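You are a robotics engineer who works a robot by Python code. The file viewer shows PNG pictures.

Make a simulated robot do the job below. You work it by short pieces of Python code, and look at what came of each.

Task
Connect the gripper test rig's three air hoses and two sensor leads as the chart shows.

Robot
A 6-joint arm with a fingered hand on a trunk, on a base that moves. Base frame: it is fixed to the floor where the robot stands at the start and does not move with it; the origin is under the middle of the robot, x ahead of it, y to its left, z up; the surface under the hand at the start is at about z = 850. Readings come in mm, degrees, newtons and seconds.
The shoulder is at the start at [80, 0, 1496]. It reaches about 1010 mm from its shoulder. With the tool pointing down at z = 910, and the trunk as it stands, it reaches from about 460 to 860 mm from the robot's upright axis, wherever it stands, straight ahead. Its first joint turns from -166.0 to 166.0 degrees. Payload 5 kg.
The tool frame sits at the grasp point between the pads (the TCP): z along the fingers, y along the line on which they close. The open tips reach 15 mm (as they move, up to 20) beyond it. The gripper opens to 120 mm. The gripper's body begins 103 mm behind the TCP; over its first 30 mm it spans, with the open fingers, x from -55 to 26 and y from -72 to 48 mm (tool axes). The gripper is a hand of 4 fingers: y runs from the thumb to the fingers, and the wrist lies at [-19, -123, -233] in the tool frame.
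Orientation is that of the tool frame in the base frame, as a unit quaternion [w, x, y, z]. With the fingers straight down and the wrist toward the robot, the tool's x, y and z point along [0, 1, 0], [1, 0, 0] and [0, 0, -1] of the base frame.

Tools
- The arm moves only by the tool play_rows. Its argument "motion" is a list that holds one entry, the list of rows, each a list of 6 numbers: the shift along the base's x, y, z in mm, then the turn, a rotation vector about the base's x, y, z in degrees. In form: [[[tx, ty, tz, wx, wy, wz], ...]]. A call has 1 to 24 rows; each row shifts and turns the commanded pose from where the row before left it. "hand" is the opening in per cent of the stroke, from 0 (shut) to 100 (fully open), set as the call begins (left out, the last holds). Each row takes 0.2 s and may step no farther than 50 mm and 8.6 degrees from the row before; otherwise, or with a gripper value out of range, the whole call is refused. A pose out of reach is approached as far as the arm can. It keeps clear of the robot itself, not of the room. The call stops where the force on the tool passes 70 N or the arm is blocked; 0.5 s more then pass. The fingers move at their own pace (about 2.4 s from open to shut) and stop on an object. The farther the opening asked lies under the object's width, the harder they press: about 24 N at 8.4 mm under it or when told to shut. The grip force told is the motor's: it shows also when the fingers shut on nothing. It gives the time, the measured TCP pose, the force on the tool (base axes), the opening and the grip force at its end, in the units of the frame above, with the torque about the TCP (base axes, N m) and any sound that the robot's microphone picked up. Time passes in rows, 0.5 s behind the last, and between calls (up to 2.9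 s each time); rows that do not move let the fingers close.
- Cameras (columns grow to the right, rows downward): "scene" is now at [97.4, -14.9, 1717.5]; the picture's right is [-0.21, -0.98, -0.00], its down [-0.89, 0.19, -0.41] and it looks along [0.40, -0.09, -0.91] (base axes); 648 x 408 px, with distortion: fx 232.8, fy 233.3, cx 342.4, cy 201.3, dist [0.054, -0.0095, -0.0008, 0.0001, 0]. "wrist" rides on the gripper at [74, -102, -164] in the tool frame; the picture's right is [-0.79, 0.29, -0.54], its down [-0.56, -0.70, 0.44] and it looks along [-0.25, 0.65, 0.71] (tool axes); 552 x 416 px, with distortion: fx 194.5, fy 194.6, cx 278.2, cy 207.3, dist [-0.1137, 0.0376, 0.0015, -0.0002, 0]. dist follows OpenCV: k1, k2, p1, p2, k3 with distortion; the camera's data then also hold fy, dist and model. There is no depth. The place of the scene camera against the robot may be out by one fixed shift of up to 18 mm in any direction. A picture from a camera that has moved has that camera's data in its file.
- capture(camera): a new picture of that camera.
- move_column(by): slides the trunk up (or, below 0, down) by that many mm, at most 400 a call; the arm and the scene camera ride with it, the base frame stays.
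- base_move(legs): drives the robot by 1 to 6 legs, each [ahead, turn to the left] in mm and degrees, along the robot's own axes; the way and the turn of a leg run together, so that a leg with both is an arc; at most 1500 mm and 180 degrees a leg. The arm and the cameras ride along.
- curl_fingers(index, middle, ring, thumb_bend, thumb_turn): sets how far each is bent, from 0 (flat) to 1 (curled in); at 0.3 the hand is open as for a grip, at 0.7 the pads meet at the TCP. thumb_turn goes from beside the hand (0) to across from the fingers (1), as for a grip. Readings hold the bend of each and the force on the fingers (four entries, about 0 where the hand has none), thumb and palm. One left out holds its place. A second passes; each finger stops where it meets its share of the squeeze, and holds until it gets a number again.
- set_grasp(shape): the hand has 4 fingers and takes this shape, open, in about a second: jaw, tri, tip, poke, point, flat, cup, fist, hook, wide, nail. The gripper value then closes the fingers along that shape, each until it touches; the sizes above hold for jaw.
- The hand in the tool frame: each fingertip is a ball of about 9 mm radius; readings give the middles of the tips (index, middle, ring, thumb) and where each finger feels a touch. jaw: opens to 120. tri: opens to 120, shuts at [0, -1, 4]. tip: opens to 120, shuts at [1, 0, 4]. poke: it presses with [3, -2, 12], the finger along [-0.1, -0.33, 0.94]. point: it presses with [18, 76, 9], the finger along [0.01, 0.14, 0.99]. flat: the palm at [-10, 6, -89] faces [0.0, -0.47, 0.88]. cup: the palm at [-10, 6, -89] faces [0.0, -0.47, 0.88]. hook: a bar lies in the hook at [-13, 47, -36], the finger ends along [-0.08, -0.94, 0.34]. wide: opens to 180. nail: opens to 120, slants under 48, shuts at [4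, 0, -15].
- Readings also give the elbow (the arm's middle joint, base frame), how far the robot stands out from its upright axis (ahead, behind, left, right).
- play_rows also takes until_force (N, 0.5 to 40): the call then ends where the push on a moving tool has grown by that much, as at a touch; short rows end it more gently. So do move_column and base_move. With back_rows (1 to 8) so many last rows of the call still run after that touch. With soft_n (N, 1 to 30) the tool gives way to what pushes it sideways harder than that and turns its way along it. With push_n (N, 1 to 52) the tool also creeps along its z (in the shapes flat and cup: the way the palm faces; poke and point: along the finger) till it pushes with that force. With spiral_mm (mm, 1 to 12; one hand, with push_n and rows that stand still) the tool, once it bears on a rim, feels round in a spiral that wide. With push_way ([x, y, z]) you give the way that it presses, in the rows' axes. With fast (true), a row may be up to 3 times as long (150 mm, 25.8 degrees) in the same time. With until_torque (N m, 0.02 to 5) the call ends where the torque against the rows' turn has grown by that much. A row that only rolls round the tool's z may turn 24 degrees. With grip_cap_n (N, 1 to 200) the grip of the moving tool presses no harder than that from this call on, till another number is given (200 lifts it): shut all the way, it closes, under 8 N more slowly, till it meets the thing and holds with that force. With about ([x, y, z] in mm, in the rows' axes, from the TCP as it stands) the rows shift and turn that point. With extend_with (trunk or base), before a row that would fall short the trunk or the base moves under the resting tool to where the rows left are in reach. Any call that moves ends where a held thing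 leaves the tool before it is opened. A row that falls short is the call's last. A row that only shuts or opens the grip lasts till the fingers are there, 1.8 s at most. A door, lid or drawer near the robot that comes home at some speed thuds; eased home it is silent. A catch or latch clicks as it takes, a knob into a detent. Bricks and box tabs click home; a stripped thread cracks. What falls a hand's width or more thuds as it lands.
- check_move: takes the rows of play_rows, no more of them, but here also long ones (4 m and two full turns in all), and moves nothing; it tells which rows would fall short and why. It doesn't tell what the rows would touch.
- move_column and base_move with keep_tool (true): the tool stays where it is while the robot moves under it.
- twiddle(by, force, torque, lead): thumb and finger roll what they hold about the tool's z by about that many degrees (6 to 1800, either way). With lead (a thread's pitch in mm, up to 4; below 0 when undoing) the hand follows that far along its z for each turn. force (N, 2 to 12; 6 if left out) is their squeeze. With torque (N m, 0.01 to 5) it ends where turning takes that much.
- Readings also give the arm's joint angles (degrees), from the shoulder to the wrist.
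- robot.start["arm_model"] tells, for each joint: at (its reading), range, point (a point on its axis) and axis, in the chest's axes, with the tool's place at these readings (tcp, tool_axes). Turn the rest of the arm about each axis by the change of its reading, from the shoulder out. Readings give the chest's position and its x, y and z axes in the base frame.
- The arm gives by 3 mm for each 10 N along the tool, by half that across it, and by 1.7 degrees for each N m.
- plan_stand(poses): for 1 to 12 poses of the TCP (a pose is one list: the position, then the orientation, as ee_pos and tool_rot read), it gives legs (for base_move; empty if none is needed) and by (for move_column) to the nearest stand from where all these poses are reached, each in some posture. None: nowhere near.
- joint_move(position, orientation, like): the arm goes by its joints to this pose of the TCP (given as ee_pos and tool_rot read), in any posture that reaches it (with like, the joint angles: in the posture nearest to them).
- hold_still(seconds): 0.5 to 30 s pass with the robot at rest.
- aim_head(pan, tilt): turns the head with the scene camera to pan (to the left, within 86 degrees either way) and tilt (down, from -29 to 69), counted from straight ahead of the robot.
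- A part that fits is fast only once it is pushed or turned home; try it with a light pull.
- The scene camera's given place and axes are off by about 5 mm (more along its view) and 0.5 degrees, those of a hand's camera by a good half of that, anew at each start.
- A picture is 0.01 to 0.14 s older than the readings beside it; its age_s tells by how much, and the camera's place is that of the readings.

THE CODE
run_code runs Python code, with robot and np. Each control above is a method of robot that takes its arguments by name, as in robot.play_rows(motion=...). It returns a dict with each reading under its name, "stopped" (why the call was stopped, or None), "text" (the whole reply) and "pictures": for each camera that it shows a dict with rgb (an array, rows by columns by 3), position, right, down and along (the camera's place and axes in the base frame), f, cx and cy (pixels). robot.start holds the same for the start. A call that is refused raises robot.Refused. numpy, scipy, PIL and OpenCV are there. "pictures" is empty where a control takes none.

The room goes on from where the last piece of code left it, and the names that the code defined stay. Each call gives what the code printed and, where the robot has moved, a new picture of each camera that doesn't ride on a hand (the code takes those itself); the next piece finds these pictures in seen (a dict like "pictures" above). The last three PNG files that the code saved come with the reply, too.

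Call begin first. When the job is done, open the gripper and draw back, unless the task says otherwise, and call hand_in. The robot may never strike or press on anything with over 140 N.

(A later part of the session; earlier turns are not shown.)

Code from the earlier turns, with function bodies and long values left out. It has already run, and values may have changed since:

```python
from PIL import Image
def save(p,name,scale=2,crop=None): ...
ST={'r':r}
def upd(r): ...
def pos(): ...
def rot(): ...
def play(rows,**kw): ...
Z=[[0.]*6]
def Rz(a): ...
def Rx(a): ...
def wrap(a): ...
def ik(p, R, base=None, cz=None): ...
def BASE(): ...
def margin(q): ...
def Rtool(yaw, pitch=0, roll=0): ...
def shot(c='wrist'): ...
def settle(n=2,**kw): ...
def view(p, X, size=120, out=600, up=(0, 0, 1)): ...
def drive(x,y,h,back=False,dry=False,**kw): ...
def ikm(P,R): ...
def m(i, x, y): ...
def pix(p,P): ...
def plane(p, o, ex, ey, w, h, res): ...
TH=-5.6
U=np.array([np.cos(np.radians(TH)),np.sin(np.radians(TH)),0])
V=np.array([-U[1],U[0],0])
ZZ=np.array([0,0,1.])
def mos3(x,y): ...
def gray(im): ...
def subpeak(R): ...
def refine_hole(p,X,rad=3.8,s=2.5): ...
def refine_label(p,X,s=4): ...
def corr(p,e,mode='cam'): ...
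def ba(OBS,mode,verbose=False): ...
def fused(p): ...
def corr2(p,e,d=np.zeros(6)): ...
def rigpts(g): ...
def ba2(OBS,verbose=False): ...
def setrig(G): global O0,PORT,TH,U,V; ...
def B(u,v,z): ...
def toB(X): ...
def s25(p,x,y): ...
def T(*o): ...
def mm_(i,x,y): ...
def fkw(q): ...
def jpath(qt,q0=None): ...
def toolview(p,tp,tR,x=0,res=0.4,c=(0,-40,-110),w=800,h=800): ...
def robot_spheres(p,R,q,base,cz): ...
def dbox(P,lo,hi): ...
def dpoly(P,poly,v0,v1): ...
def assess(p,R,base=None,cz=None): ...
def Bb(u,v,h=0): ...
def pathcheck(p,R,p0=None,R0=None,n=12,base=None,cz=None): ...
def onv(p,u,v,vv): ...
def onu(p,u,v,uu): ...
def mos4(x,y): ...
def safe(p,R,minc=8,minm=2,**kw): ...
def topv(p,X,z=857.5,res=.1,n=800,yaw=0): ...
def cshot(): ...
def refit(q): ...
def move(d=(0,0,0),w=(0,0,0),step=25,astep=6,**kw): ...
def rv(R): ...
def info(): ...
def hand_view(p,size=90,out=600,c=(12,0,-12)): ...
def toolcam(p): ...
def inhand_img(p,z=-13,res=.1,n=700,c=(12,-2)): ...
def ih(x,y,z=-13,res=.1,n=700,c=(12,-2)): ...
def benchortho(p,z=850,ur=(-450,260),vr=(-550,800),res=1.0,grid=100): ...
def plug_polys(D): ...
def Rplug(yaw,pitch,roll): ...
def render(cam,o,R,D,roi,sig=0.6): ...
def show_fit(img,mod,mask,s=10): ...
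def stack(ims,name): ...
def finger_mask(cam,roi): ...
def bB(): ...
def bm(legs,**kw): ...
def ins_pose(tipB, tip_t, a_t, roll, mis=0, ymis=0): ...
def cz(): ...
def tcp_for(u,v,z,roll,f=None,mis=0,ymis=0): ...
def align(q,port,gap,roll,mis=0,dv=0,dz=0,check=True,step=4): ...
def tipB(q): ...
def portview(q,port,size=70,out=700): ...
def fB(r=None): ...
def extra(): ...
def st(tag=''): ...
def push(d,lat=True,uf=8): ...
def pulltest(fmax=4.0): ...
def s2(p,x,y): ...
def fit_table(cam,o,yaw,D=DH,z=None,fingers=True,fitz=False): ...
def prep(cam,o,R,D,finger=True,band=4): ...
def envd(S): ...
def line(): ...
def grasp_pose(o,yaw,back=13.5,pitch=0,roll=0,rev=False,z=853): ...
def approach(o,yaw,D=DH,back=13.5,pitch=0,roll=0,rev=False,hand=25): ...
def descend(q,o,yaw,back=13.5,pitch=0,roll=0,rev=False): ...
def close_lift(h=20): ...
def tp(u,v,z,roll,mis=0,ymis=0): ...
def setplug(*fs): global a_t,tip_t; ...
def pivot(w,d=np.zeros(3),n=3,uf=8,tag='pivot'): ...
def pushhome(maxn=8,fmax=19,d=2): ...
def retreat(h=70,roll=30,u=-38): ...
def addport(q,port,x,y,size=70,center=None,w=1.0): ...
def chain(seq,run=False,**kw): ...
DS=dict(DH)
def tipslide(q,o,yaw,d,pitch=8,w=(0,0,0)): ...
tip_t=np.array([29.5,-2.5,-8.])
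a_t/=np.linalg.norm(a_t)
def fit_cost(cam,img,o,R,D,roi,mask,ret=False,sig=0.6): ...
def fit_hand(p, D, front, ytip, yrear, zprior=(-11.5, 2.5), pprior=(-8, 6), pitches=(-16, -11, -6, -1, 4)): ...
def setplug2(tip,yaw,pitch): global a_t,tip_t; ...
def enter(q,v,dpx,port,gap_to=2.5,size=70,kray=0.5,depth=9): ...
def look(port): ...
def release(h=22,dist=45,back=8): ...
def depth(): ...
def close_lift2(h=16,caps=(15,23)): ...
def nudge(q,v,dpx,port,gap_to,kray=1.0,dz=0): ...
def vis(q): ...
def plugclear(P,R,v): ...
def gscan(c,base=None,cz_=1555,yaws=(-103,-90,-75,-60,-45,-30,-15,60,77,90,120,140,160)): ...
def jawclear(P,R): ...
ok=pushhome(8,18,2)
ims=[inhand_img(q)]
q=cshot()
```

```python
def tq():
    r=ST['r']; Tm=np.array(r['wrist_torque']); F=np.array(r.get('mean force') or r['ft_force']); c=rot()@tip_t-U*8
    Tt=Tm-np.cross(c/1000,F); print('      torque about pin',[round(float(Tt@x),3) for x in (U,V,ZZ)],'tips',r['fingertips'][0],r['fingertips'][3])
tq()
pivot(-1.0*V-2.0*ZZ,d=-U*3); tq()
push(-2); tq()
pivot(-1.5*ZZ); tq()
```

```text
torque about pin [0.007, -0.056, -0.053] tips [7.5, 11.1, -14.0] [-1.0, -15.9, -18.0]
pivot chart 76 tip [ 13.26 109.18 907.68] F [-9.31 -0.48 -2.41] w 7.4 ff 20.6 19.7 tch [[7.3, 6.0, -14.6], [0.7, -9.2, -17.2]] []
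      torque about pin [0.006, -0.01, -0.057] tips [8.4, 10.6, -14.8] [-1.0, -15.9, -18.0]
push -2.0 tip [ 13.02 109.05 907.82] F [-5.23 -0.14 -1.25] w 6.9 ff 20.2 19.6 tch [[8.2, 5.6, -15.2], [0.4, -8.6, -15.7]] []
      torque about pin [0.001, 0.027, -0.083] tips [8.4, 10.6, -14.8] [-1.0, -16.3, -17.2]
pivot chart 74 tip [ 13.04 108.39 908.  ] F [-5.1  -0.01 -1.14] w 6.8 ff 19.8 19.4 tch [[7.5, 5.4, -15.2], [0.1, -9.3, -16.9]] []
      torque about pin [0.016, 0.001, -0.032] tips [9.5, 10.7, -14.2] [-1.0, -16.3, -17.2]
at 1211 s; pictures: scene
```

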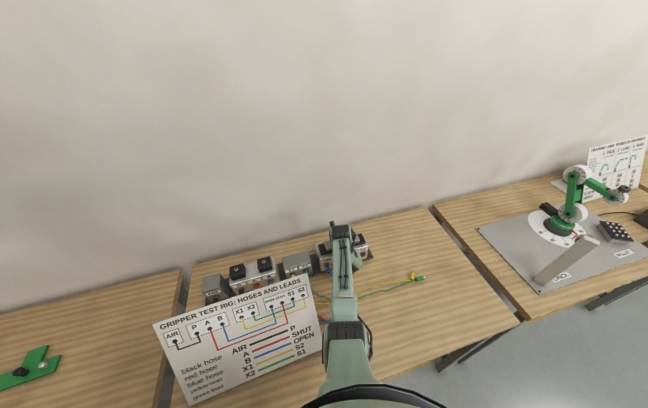

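```python
push(-2); tq(); play(Z*2,hand=20); settle(3); st('open')
P_,R_=tp(11,110,908.5,37,-2); print(pathcheck(P_,R_,n=3),jawclear(P_,R_))
q=cshot(); move(P_-q['tp'],rv(R_@q['tR'].T),step=2,astep=2,until_force=3); settle(2); st(); qe,ve=look('SHUT'); save(qe,'b.png',2)
```

```text
push -2.0 tip [ 12.76 108.63 908.54] F [-2.33 -2.55 -2.58] w 6.8 ff 22.4 19.0 tch [[8.0, 5.8, -14.3], [0.1, -7.2, -17.6]] []
      torque about pin [0.037, -0.035, -0.006] tips [9.5, 10.7, -14.2] [-0.8, -15.0, -17.2]
open tip [ 12.7  108.32 908.24] F [0.35 0.08 0.11] w 25.4 ff 0.0 0.0 tch [] []
(27, 3, [-2, 24, 0, 65, 1, -86, 73], {'rig': (12.0, 2), 'table': (34.0, 7)}) [(23, 15, [39.0, 95.0, 1091.0]), (4, 33, [-22.0, 96.0, 985.0]), (5, 33, [-23.0, 73.0, 999.0])]
 tip [ 10.66 110.9  909.74] F [ 0.08 -0.08  0.22] w 25.4 ff 0.1 0.0 tch [] []
[  9.89 110.28 910.03]
at 1218 s; pictures: scene, a.png, b.png
```

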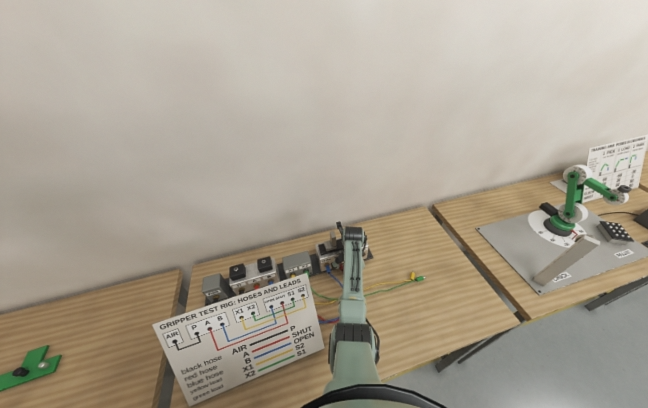

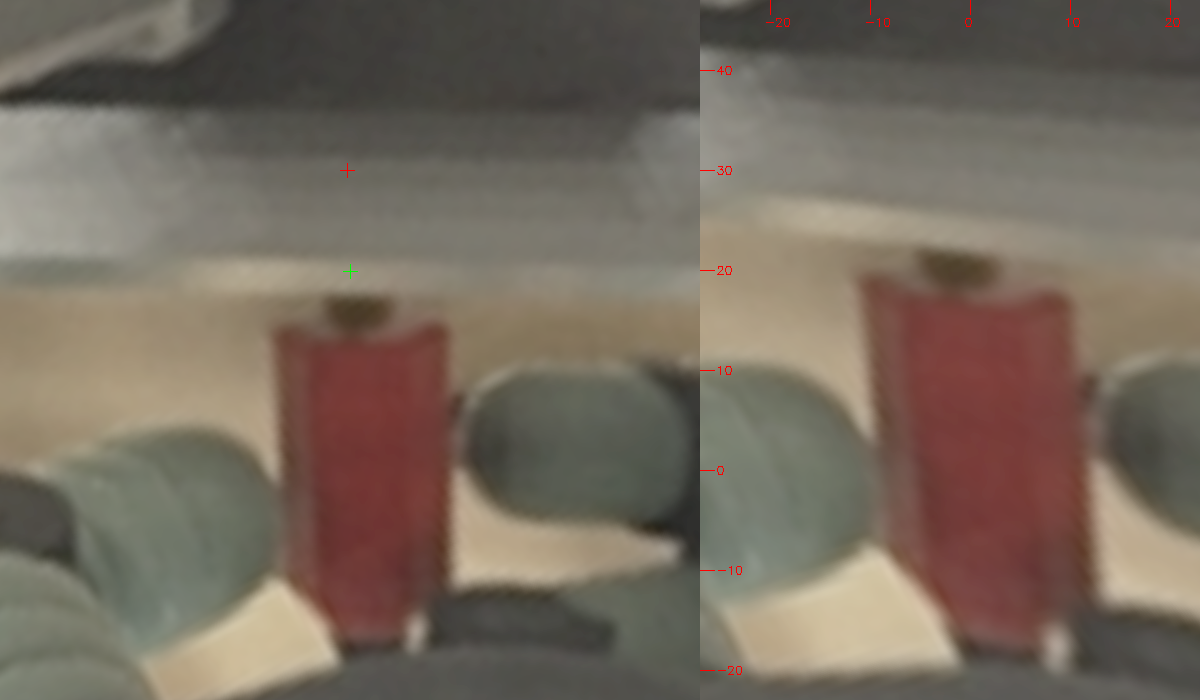

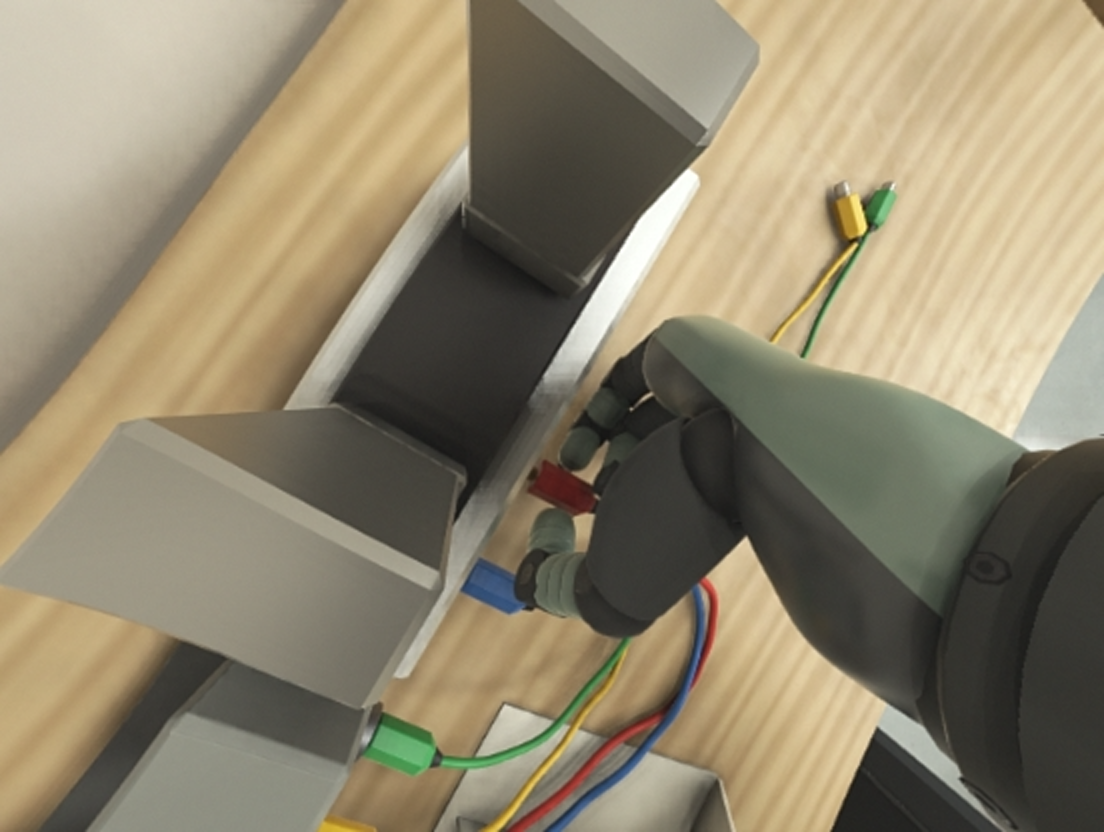

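```python
move(-V*1.3-rot()[:,2]*1.5-U*1.0,step=1.5); settle(2)
play(Z*6,hand=0,grip_cap_n=7); st('g7'); play(Z*3,hand=0,grip_cap_n=19); settle(2); st('g19'); tq()
push(0); tq()
for i in range(7):
    push(2); tq()
    r=ST['r']
    if 'heard' in r['text'] or fB()[0]<-17 or r['fingertips'][0][0]-r['fingertips'][3][0]>8: break
qe,ve=look('SHUT')
```

```text
g7 tip [  8.31 109.21 910.01] F [-0.27 -0.29 -0.04] w 10.5 ff 5.9 5.5 tch [[5.1, 6.5, -13.6], [2.7, -9.9, -17.3]] []
g19 tip [  6.97 110.28 910.07] F [-2.8  -0.63 -0.33] w 9.0 ff 17.0 16.1 tch [[7.0, 6.5, -13.4], [4.4, -8.8, -18.0]] []
      torque about pin [0.002, 0.093, -0.064] tips [7.9, 12.4, -14.4] [4.7, -16.1, -16.7]
push 0.0 tip [  7.31 109.92 910.07] F [-4.73  0.83  0.06] w 8.9 ff 16.4 16.6 tch [[6.8, 6.7, -13.9], [4.2, -9.3, -17.3]] []
      torque about pin [0.002, 0.066, -0.037] tips [7.9, 12.2, -13.8] [3.0, -16.1, -17.6]
push 2.0 tip [  7.35 108.94 911.01] F [-6.5   1.01  0.76] w 8.4 ff 16.5 18.3 tch [[5.0, 6.5, -14.5], [4.8, -9.1, -16.8]] []
      torque about pin [0.018, 0.04, -0.01] tips [6.4, 11.7, -14.5] [3.0, -16.1, -17.6]
push 2.0 tip [  9.26 109.7  909.59] F [-10.17  -0.65   1.02] w 8.4 ff 17.2 17.8 tch [[4.9, 6.3, -14.2], [3.0, -8.6, -17.5]] []
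      torque about pin [-0.014, 0.016, -0.011] tips [6.4, 11.7, -14.5] [3.0, -16.1, -17.6]
push 2.0 tip [  9.65 110.61 910.39] F [-13.56  -0.36   1.14] w 8.8 ff 17.0 18.2 tch [[5.2, 6.1, -15.3], [3.4, -8.6, -16.8]] []
      torque about pin [0.007, 0.018, -0.054] tips [6.4, 11.7, -14.5] [3.0, -16.1, -17.6]
push 2.0 tip [  9.62 109.62 909.53] F [-16.58   0.48   1.78] w 8.9 ff 16.3 18.7 tch [[4.8, 6.5, -14.0], [3.0, -8.9, -17.5]] []
      torque about pin [-0.008, 0.084, -0.022] tips [6.4, 11.7, -14.5] [3.0, -16.1, -17.6]
push 2.0 tip [ 13.89 109.38 911.15] F [-12.54   0.89   1.06] w 8.9 ff 16.2 18.3 tch [[4.7, 5.9, -14.9], [4.2, -10.5, -16.6]] ['heard: snap']
      torque about pin [-0.02, 0.028, -0.023] tips [6.4, 11.7, -14.5] [3.4, -17.4, -16.9]
[ 14.39 109.17 910.98]
at 1232 s; pictures: scene, a.png
```

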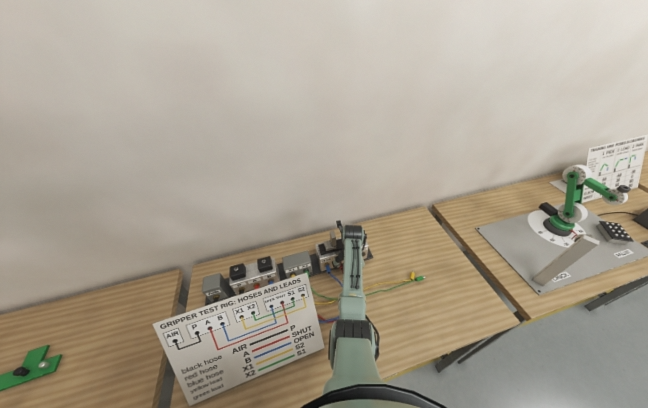

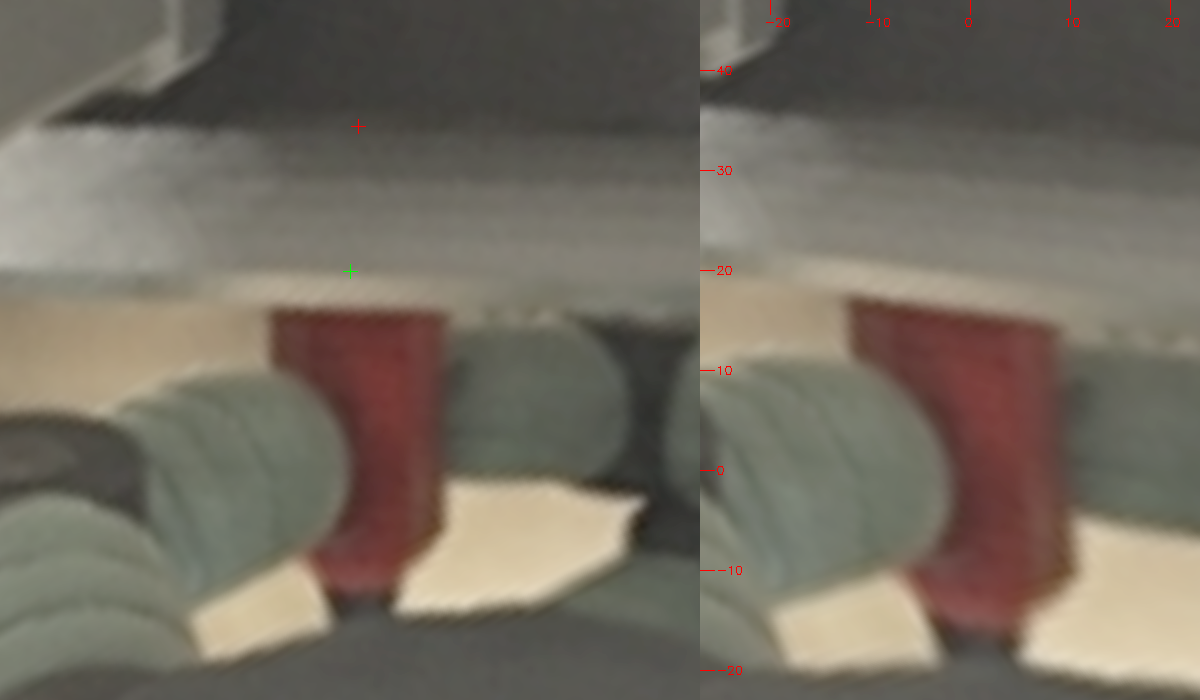

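```python
release(22,50,14); settle()
print(safe(B(-110,20,1000),Rtool(TH+10,6,15),step=15,astep=4,until_force=4))
seq=[(B(-150,-150,950),Rtool(TH+50,2,0))]
chain(seq)
```

```text
push -2.0 tip [ 13.54 109.74 911.25] F [-9.26 -0.86  0.46] w 8.9 ff 17.1 17.4 tch [[4.9, 6.0, -15.1], [4.7, -9.2, -16.5]] []
push -2.0 tip [ 13.36 110.81 911.21] F [-5.55 -0.49 -0.33] w 8.9 ff 17.3 16.6 tch [[5.7, 5.8, -13.7], [5.3, -8.8, -17.3]] []
push -2.0 tip [ 13.09 110.32 911.39] F [-2.53  1.75 -0.78] w 8.5 ff 16.3 17.2 tch [[5.8, 5.9, -14.1], [5.2, -10.3, -16.9]] []
push -1.2 tip [ 12.9  110.3  911.29] F [0.   0.94 0.02] w 8.5 ff 16.9 17.6 tch [[5.9, 6.1, -15.2], [5.3, -10.2, -16.8]] []
push -1.2 tip [ 13.25 111.55 911.79] F [ 3.19  1.31 -0.16] w 8.4 ff 16.8 17.8 tch [[5.1, 6.1, -15.0], [4.5, -10.3, -17.4]] []
push 1.5 tip [ 13.35 111.56 911.29] F [ 2.5  -0.    0.09] w 8.6 ff 17.6 17.9 tch [[5.2, 5.2, -14.8], [4.2, -10.3, -17.1]] []
open tip [ 12.6  109.61 910.21] F [ 0.17  0.23 -0.06] w 27.8 ff 0.1 0.1 tch [] []
(21, 2, [1, 23, 0, 73, 1, -93, 69], {'rig': (14.0, 10), 'table': (36.0, 7)})
away tip [ -1.87  79.29 950.53] F [-0.04 -0.51 -0.1 ] w 27.8 ff 0.0 0.0 tch [] []
(19, 2, [3, 11, 0, 101, -14, -94, 51], {'rig': (30.0, 8)})
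(20, 6, [27, 13, 0, 87, 9, -63, -11], {})
at 1252 s; pictures: scene
```

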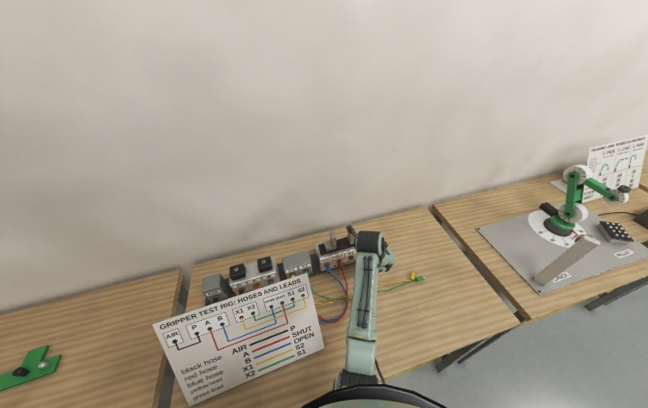

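```python
print(safe(B(-150,-150,1020),Rtool(TH+55,2,0),step=20))
upd(robot.move_column(by=1465-cz())); print(cz(),toB(pos()))
o=B(-151,-224,857.5); yaw=TH-90
Pg,Rg=grasp_pose(o,yaw,8,0,rev=True); print(assess(Pg-[0,0,7],Rg)[:2])
print(safe(Pg+[0,0,50]-Rg[:,0]*20,Rg,step=15,hand=22)); settle(); q=cshot(); save(q,'a.png',2)
Image.fromarray(benchortho(q,857.5,ur=(-210,-80),vr=(-260,-120),res=0.15,grid=10)).save('b.png')
```

```text
(20, 5, [28, 15, 0, 96, 12, -75, -15], {})
1467.9 [-148.36 -149.45  934.3 ]
(array([ 37.01,  31.82,   0.  ,  53.99,  33.97, -69.09, -67.84]), np.float64(45.90912071659301))
(38, 4, [38, 34, 0, 60, 33, -76, -64], {})
at 1258 s; pictures: scene, a.png, b.png
```

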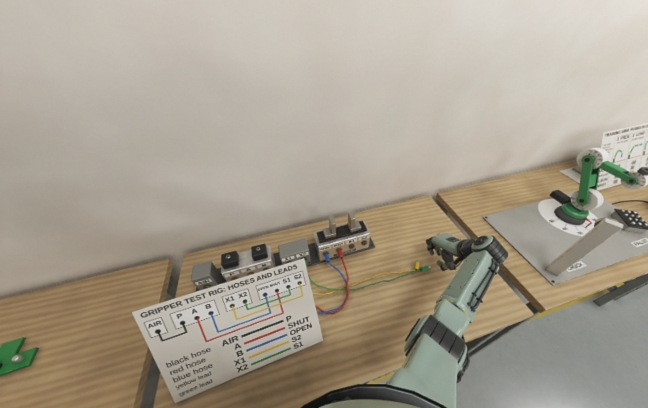

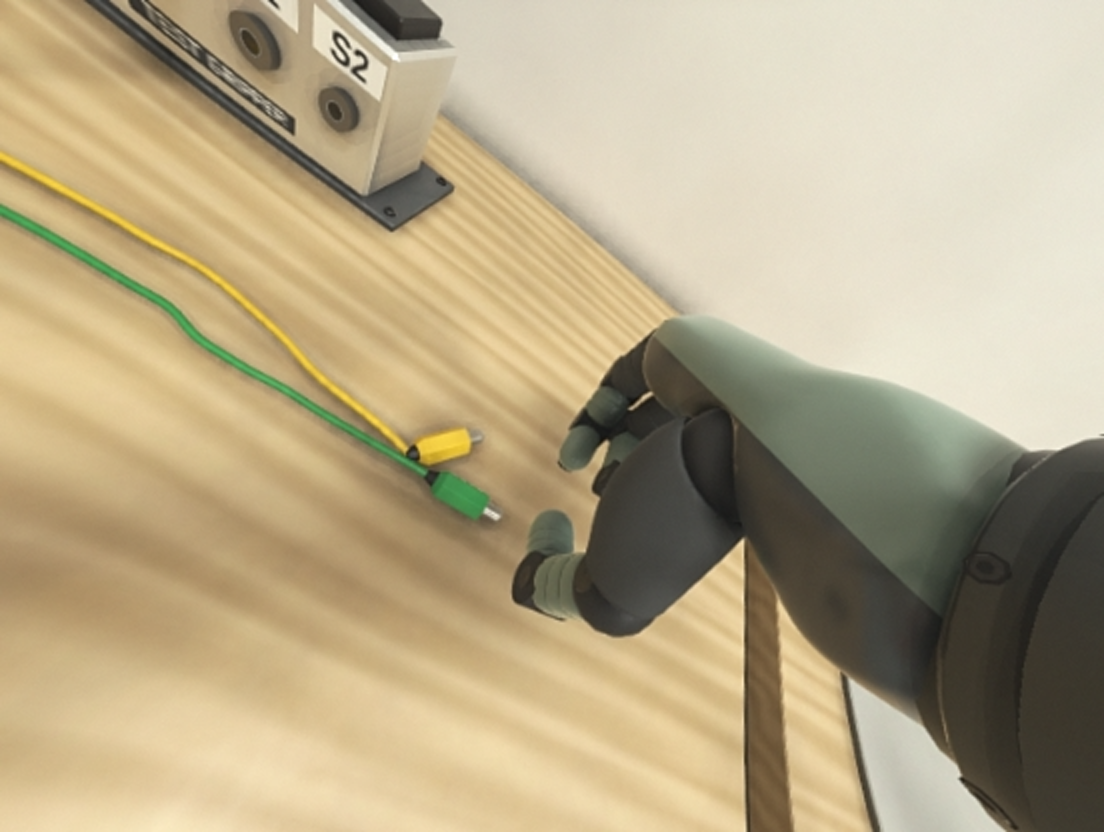

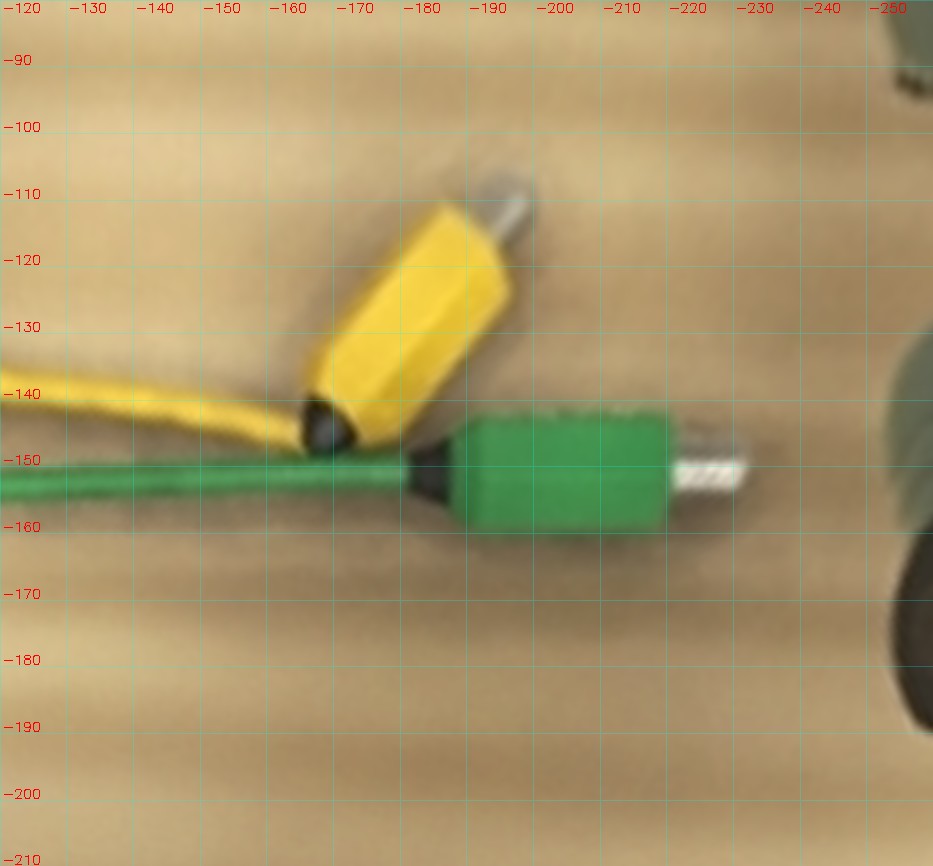

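```python
f=fit_table(q,B(-151,-221,857.5),yaw,DS); o,yaw=f['o'],f['yaw']; print(toB(o),yaw-TH,f['cost'])
o2=B(-205,-115,857.5); yaw2=TH-40
P2,R2=grasp_pose(o2,yaw2,8,0,rev=True); print(assess(P2,R2)[:2])
Pg,Rg=grasp_pose(o,yaw,8,0,rev=True)
print(safe(Pg+[0,0,18],Rg,step=12)); settle(); q=cshot()
q0=descend(q,o,yaw,8,0,rev=True); Image.fromarray(inhand_img(q0)).save('c.png')
play(Z*2,push_n=3); play(Z*8,hand=0,grip_cap_n=7,push_n=3); play(Z*3,hand=0,grip_cap_n=12); line()
assert ST['r']['grip_width']>6
move([0,0,10]-U*3,step=3); line()
P2[2]=pos()[2]
Pm=pos()-U*45+V*15
print(safe(Pm,Rtool(TH+100,0,0),step=6,astep=5,until_force=4))
print(safe(P2,R2,step=8,astep=5,until_force=4)); line()
move([0,0,-13],step=1.0,until_force=2); line()
play(Z*3,hand=24); settle(2); move([0,0,45],step=8); settle()
q=cshot(); save(q,'a.png',2); Image.fromarray(benchortho(q,857,ur=(-330,-50),vr=(-250,150),res=0.4,grid=50)).save('b.png')
```

```text
[-150.95 -219.21  857.5 ] -90.09565492998641 331.77817109109094
(array([  35.86,   28.18,    0.  ,   61.36,   35.4 , -100.93, -105.66]), np.float64(14.072185732768148))
(39, 0, [37, 30, 0, 61, 33, -73, -64], {'table': (28.0, 6)})
   z 852.9 F [-0.4  -0.05 -0.6 ] w 27.8 gf 0.1 ff 0.1 0.0 tips [3.8, 22.1, -15.7] [3.1, -23.3, -15.9] tch [] []
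   z 845.0 F [-0.98  0.59  2.3 ] w 26.7 gf 0.0 ff 1.5 0.0 tips [3.8, 22.1, -15.7] [3.1, -23.3, -15.9] tch [[7.8, 18.1, -6.3]] ['stopped in row 12: the force on the tool']
   z 843.4 F [0.4  0.62 2.95] w 11.5 gf 11.7 ff 11.4 11.0 tips [4.3, 12.8, -15.1] [2.8, -18.6, -16.9] tch [[4.7, 6.4, -14.3], [2.9, -10.7, -14.5]] []
   z 853.5 F [ 0.51  0.76 -1.2 ] w 10.4 gf 12.4 ff 10.1 9.1 tips [4.3, 12.8, -15.1] [2.7, -17.6, -16.0] tch [[5.0, 6.8, -14.4], [3.3, -11.1, -12.7]] []
(34, 0, [41, 27, 0, 63, 36, -81, -77], {'table': (10.0, 6)})
(14, 2, [36, 28, 0, 61, 35, -101, -106], {'table': (10.0, 6)})
   z 853.0 F [-0.36  0.46 -0.4 ] w 9.8 gf 11.9 ff 10.0 9.1 tips [4.3, 12.8, -15.1] [3.1, -17.7, -16.1] tch [[5.8, 7.0, -13.2], [2.7, -10.1, -12.5]] []
   z 846.2 F [ 1.38 -0.64  0.9 ] w 10.9 gf 12.3 ff 10.2 9.4 tips [5.5, 12.7, -15.4] [3.6, -16.8, -16.9] tch [[5.6, 7.1, -13.1], [4.4, -9.8, -14.4]] ['stopped in row 11: the force on the tool']
at 1284 s; pictures: scene, c.png, a.png, b.png
```

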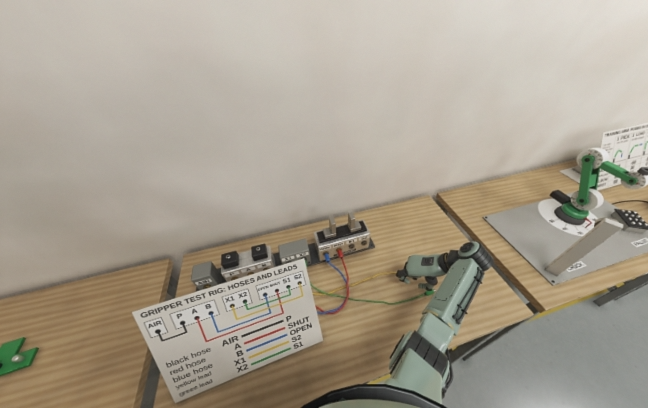

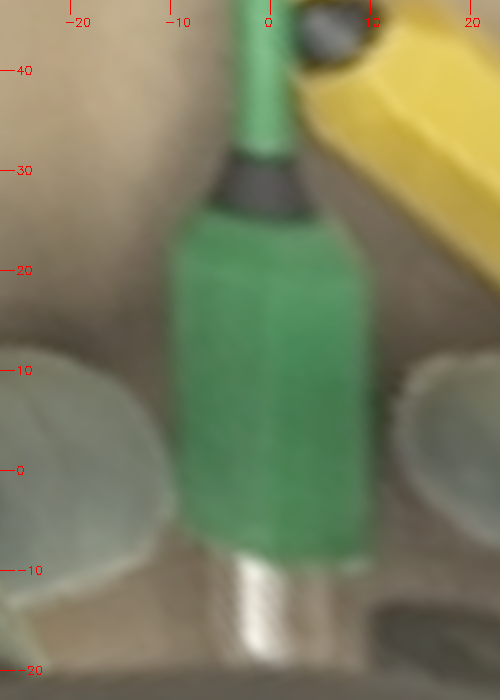

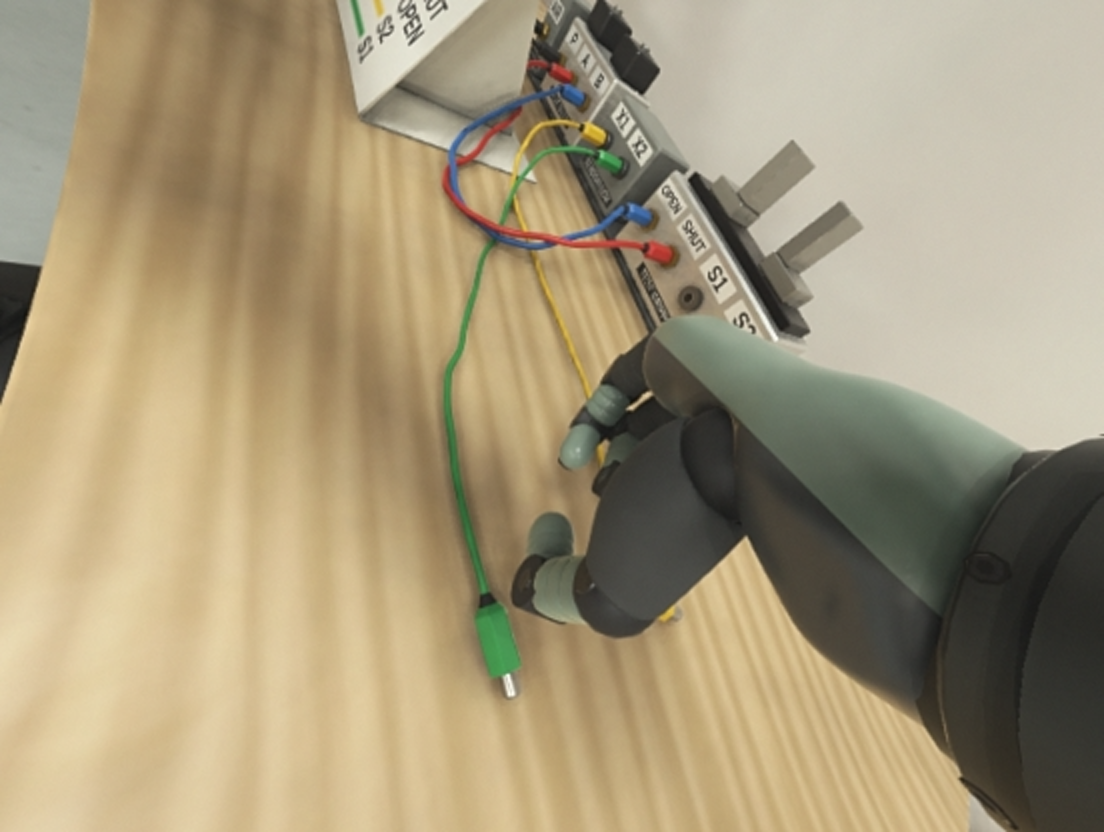

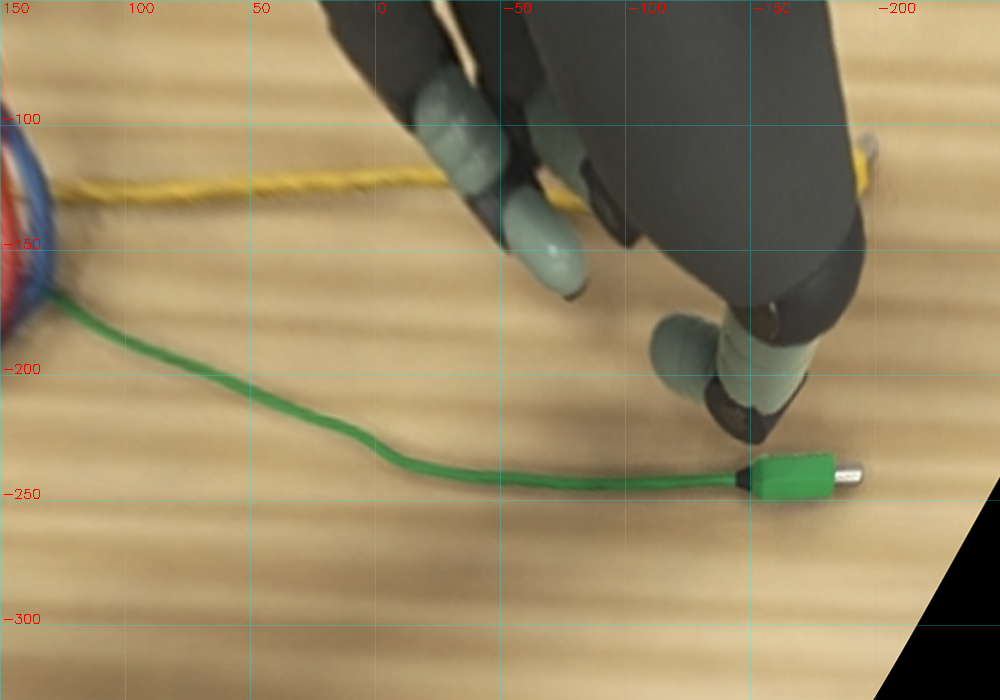

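```python
o=B(-240,-183,857.5); yaw=TH-88
Pg,Rg=grasp_pose(o,yaw,16,5)
for bb in (None,Bb(-600,280,-25),Bb(-580,270,-25)):
  for c_ in (1460,1480,1500,1520,1540):
    print(c_,[ (lambda a:None if a is None else (int(a[1]),int(a[0][3])))(assess(Pg+[0,0,h],Rg,bb,c_)) for h in (-7,0,22,45)])
  print()
```

```text
1460 [(5, 53), (4, 55), (0, 59), (-2, 63)]
1480 [(9, 48), (7, 50), (3, 55), (0, 60)]
1500 [(13, 42), (11, 44), (7, 50), (3, 56)]
1520 [(18, 34), (16, 37), (11, 45), (6, 51)]
1540 [(17, 19), (22, 26), (15, 38), (10, 46)]

1460 [(1, 66), (0, 67), (-2, 71), (-6, 75)]
1480 [(4, 62), (3, 63), (0, 67), (-3, 71)]
1500 [(7, 57), (6, 59), (3, 63), (0, 68)]
1520 [(11, 52), (10, 54), (6, 59), (2, 64)]
1540 [(15, 46), (14, 48), (9, 54), (5, 60)]

1460 [(0, 71), (-1, 73), (-4, 76), (-7, 80)]
1480 [(2, 67), (1, 69), (-1, 73), (-4, 77)]
1500 [(6, 63), (5, 65), (1, 69), (-1, 73)]
1520 [(9, 59), (8, 60), (4, 65), (1, 70)]
1540 [(13, 53), (11, 55), (7, 61), (4, 66)]
at 1284 s; pictures: none, as the robot has not moved
```

```python
print(safe(B(-200,-120,930),Rtool(TH+70,3,0),step=20))
upd(robot.move_column(by=1506-cz())); print(cz(),toB(pos()))
seq=[(B(-200,-130,950),Rtool(TH-5,5,0)),(B(-228,-145,910),Rtool(TH-55,5,5)),(Pg+[0,0,34]-Rg[:,0]*14,Rtool(yaw,5,3))]
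chain(seq)
for P_,R_ in seq: safe(P_,R_,step=15,astep=5,minm=1,hand=24)
settle(); q=cshot(); print(ST['r']['joint angles'],cz())
im,fm=topv(q,o,yaw=yaw); Image.fromarray(im).save('b.png')
```

```text
(8, 6, [35, 11, 0, 101, 24, -82, -34], {'table': (48.0, 6)})
1503.5 [-200.75 -121.54  965.1 ]
(31, 7, [16, 8, 0, 101, -28, -83, 54], {})
(12, 4, [16, 19, 0, 81, -33, -103, 101], {})
(4, 2, [18, 29, 0, 61, -28, -110, 134], {'table': (42.0, 6)})
[17.9, 28.4, 0.0, 61.5, -27.5, -110.6, 132.9] 1503.4
at 1296 s; pictures: scene, b.png
```

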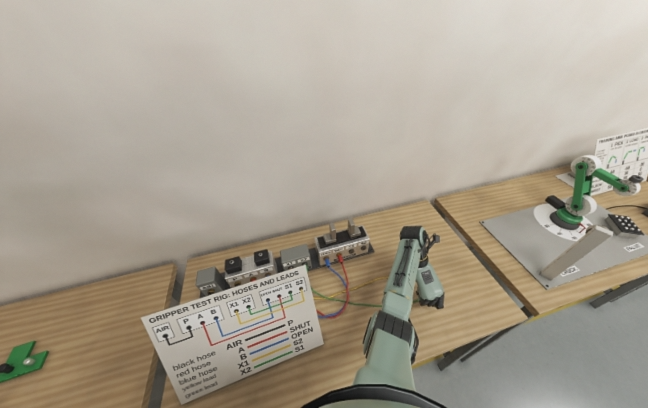

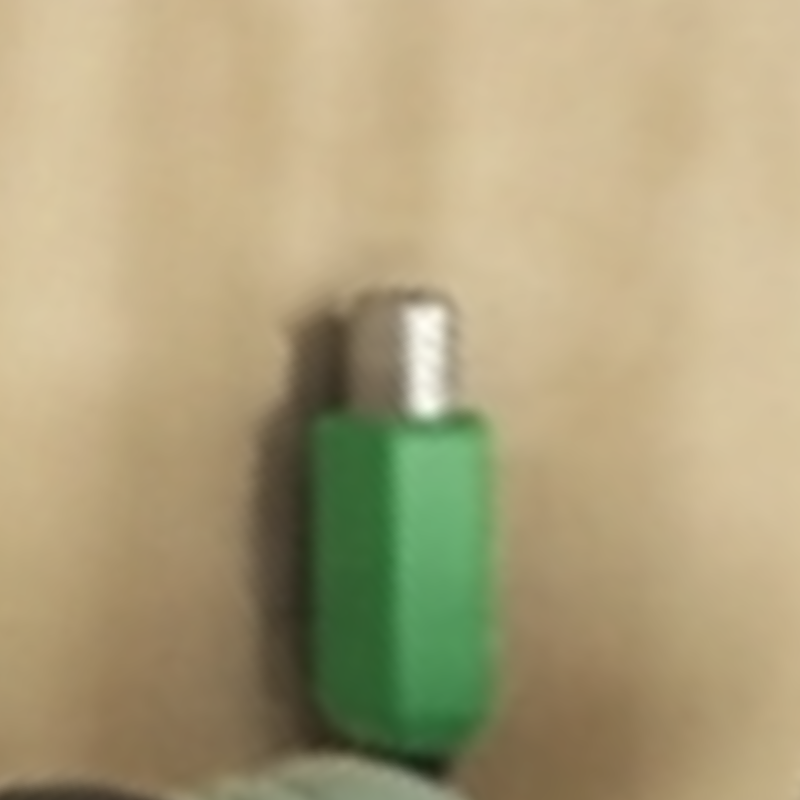

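```python
f=fit_table(q,fm(404,413),yaw,DS); print(toB(f['o']),f['yaw']-TH,f['cost'],toB(fm(404,413)))
o=fm(404,413); yaw=(yaw+f['yaw'])/2
Pg,Rg=grasp_pose(o,yaw,16.5,5)
print(safe(Pg+[0,0,16]-Rg[:,0]*4,Rg,step=8,minm=1)); settle(); q=cshot()
q0=descend(q,o,yaw,16.5,5)
qa,qb=close_lift2(14,caps=(15,15))
Image.fromarray(np.hstack([inhand_img(q0),inhand_img(qb)])).save('a.png')
```

```text
[-239.72 -181.74  857.5 ] -85.06647541040569 687.6539890600808 [-240.5  -181.67  857.5 ]
(4, 1, [18, 32, 0, 51, -29, -107, 135], {'table': (26.0, 6)})
   z 852.4 F [-0.09 -0.11 -0.1 ] w 29.8 gf 0.0 ff 0.1 0.2 tips [4.4, 23.2, -14.6] [2.7, -24.7, -17.6] tch [] []
   z 843.2 F [ 0.95 -0.39  1.7 ] w 28.9 gf 0.0 ff 1.6 0.0 tips [4.4, 23.2, -14.6] [3.1, -24.0, -17.1] tch [[8.7, 18.2, -6.5]] ['stopped in row 13: the force on the tool']
   z 843.1 F [-0.66  0.05  2.99] w 12.0 gf 6.7 ff 6.8 5.7 tips [4.4, 13.6, -15.1] [3.3, -18.5, -17.5] tch [[5.2, 7.9, -13.2], [2.8, -11.5, -12.7]] []
   z 842.9 F [-0.3  -0.17  2.69] w 11.4 gf 14.8 ff 13.3 13.0 tips [5.3, 12.7, -15.3] [2.4, -17.6, -17.1] tch [[4.8, 6.4, -14.6], [3.3, -11.0, -14.1]] []
   z 856.4 F [ 0.48 -0.65 -0.4 ] w 11.0 gf 14.9 ff 12.6 11.2 tips [5.7, 13.1, -15.2] [1.9, -16.9, -17.1] tch [[5.9, 7.3, -15.4], [2.6, -11.5, -14.1]] []
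   z 856.1 F [-0.47 -0.03  0.  ] w 11.0 gf 14.4 ff 12.6 11.2 tips [5.7, 13.1, -15.2] [2.7, -17.6, -17.2] tch [[5.5, 6.7, -15.1], [3.5, -11.1, -13.9]] []
at 1309 s; pictures: scene, a.png
```

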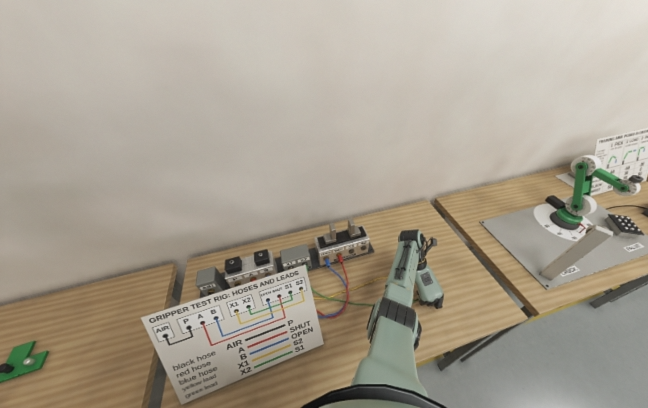

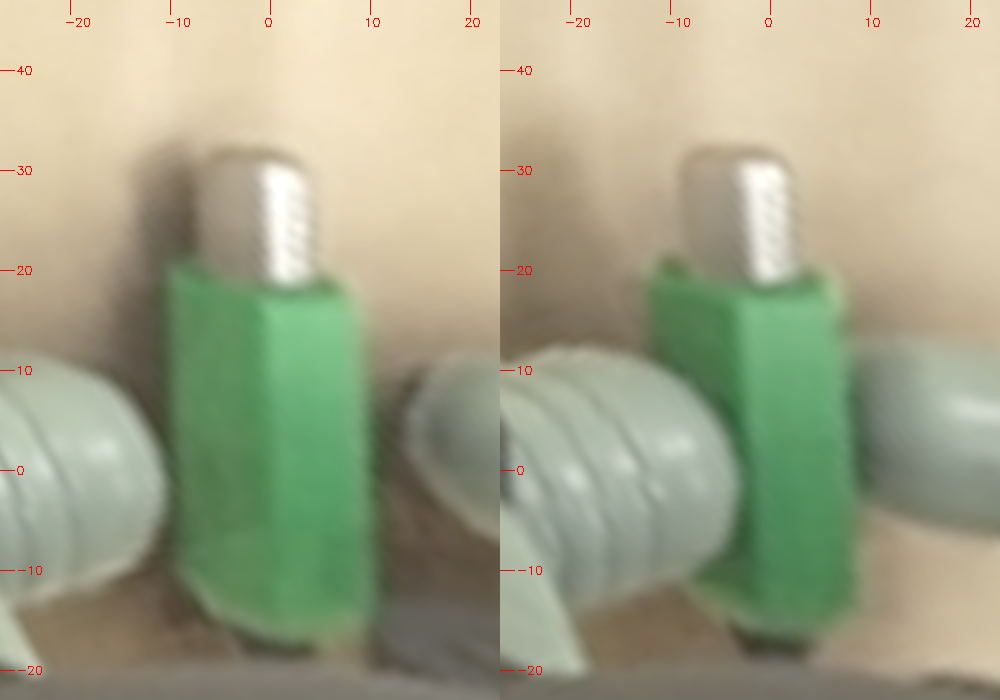

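```python
f1=fit_hand(qb,DS,19.3,-3,0,zprior=(-13.5,2.5)); setplug(f1); Image.fromarray(f1['im']).save('b.png')
seq=[(B(-232,-150,890),Rtool(TH-68,5,4)),(B(-170,-70,940),Rtool(TH-28,6,14)),(B(-90,30,935),Rtool(TH-4,6,23)),tp(-20,55,912,24,0),tp(15,55,911,24,0)]
chain(seq); print(jawclear(*seq[-1]))
for P_,R_ in seq[:4]: safe(P_,R_,step=10,astep=3,until_force=4,minm=1); 
settle(); line(); qe,ve=look('S1'); save(qe,'c.png',2)
```

```text
tip [30.92 -2.8  -9.83] pinch [  4.11  -2.14 -13.24] yaw -1.4 pitch-up -7.2 roll -5 cost 314 prof [99, 10, 7, 56, 86] ymid -2.3
tip_t [30.92 -2.8  -9.83] a [ 0.99 -0.02  0.13]
(9, 2, [16, 23, 0, 71, -32, -105, 115], {'table': (13.0, 6)})
(10, 3, [11, 13, 0, 97, -23, -100, 79], {'table': (46.0, 6)})
(14, 1, [3, 15, 0, 94, -11, -98, 66], {})
(17, 0, [-1, 18, 0, 83, -10, -92, 72], {'rig': (26.0, 23), 'table': (48.0, 7)})
(23, 0, [-3, 23, 0, 76, -11, -89, 74], {'rig': (11.0, 1), 'table': (47.0, 7)})
[(23, 20, [41.0, 80.0, 1096.0]), (4, 28, [-17.0, 59.0, 991.0]), (5, 30, [-20.0, 39.0, 1010.0])]
   z 898.9 F [ 0.06 -0.19  0.24] w 10.2 gf 15.0 ff 12.7 11.4 tips [4.4, 12.8, -15.0] [4.1, -15.9, -16.6] tch [[5.7, 6.9, -13.3], [4.1, -10.3, -14.1]] []
[-18.29  56.03 912.15]
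at 1325 s; pictures: scene, b.png, a.png, c.png
```

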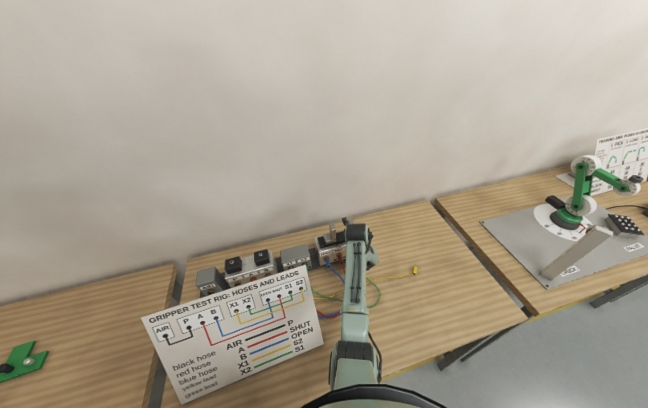

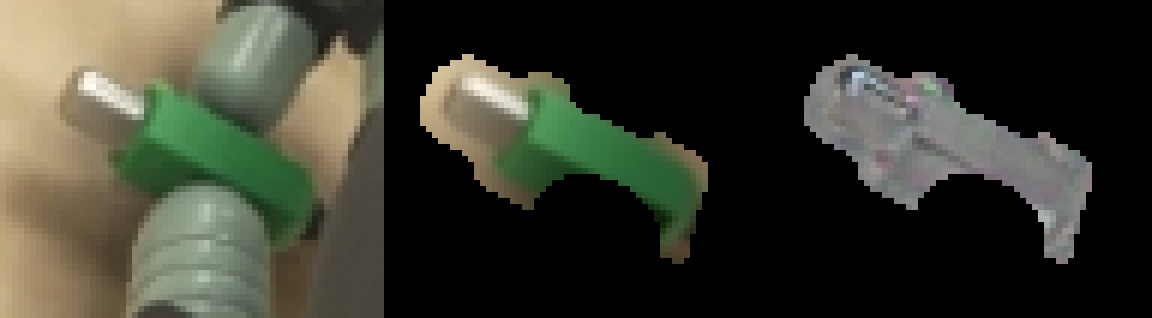

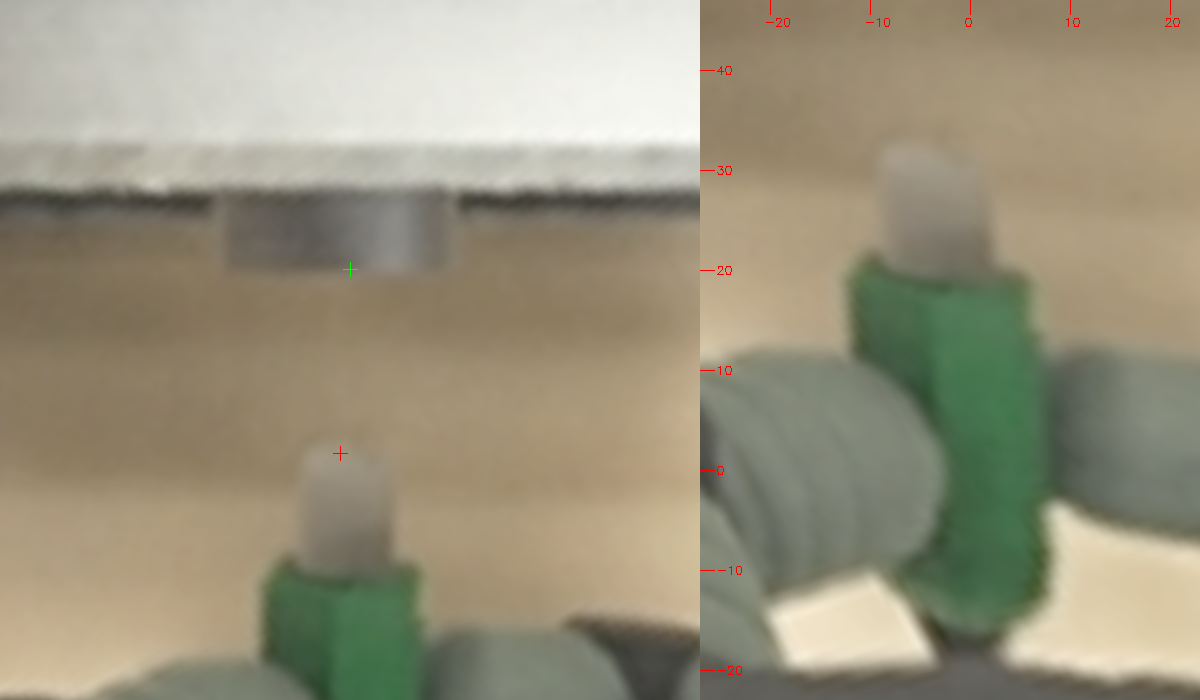

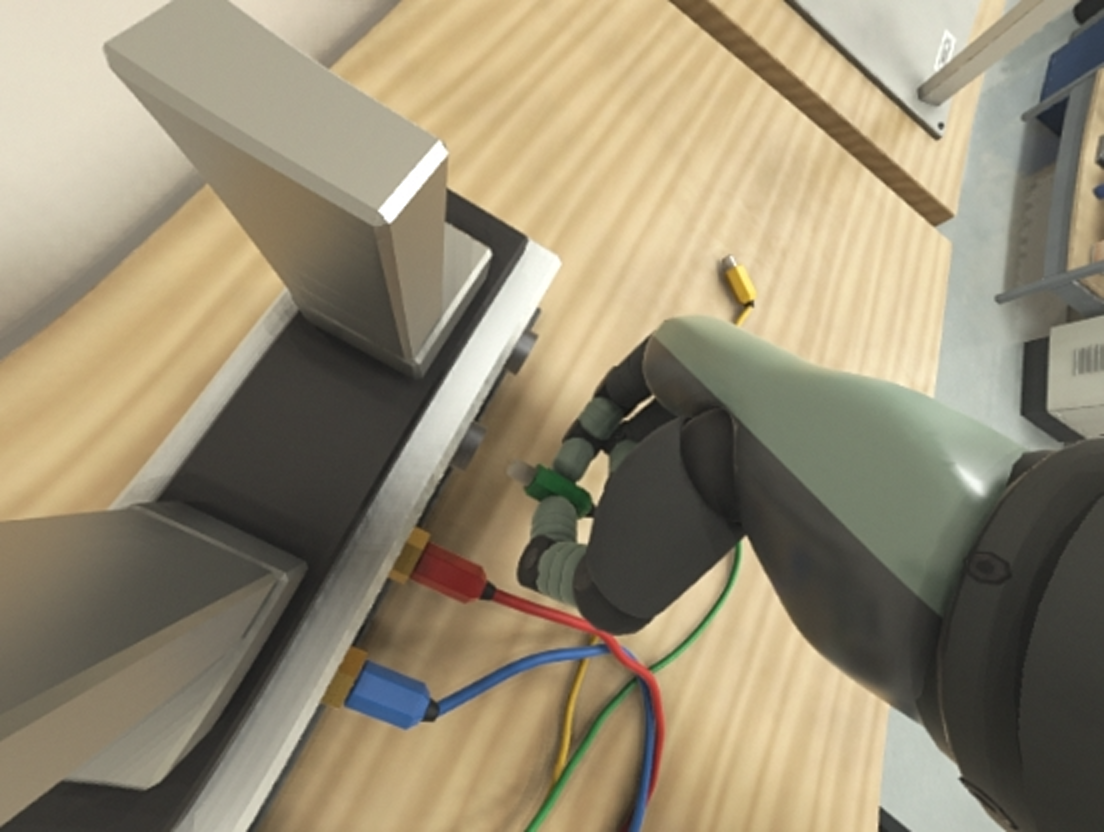

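```python
f2=fit_hand(qe,DS,19.5,-3.8,-0.5,zprior=(-13,2.5)); Image.fromarray(f2['im']).save('b.png'); setplug(f1,f2)
print('a in bench',[round(float((rot()@a_t)@x),3) for x in (U,V,ZZ)])
nudge(qe,ve,337-346,'S1',6,kray=1,dz=-1.5); qe,ve=look('S1')
```

```text
tip [ 31.18  -2.66 -10.34] pinch [  4.09  -2.44 -13.2 ] yaw -0.5 pitch-up -6.0 roll 5 cost 222 prof [57, 23, 1, 28, 73] ymid -1.5
tip_t [ 31.05  -2.73 -10.09] a [ 0.99 -0.02  0.12]
a in bench [1.0, -0.012, 0.006]
corr [12.2, 0.5, -2.8] ray err 2.7
 tip [ -5.27  55.89 909.22] F [-0.12 -0.34 -0.6 ] w 10.2 ff 12.7 11.4 tch [[4.1, 6.8, -13.6], [3.9, -10.5, -13.8]] []
[ -4.81  55.28 909.54]
at 1328 s; pictures: scene, b.png, a.png
```

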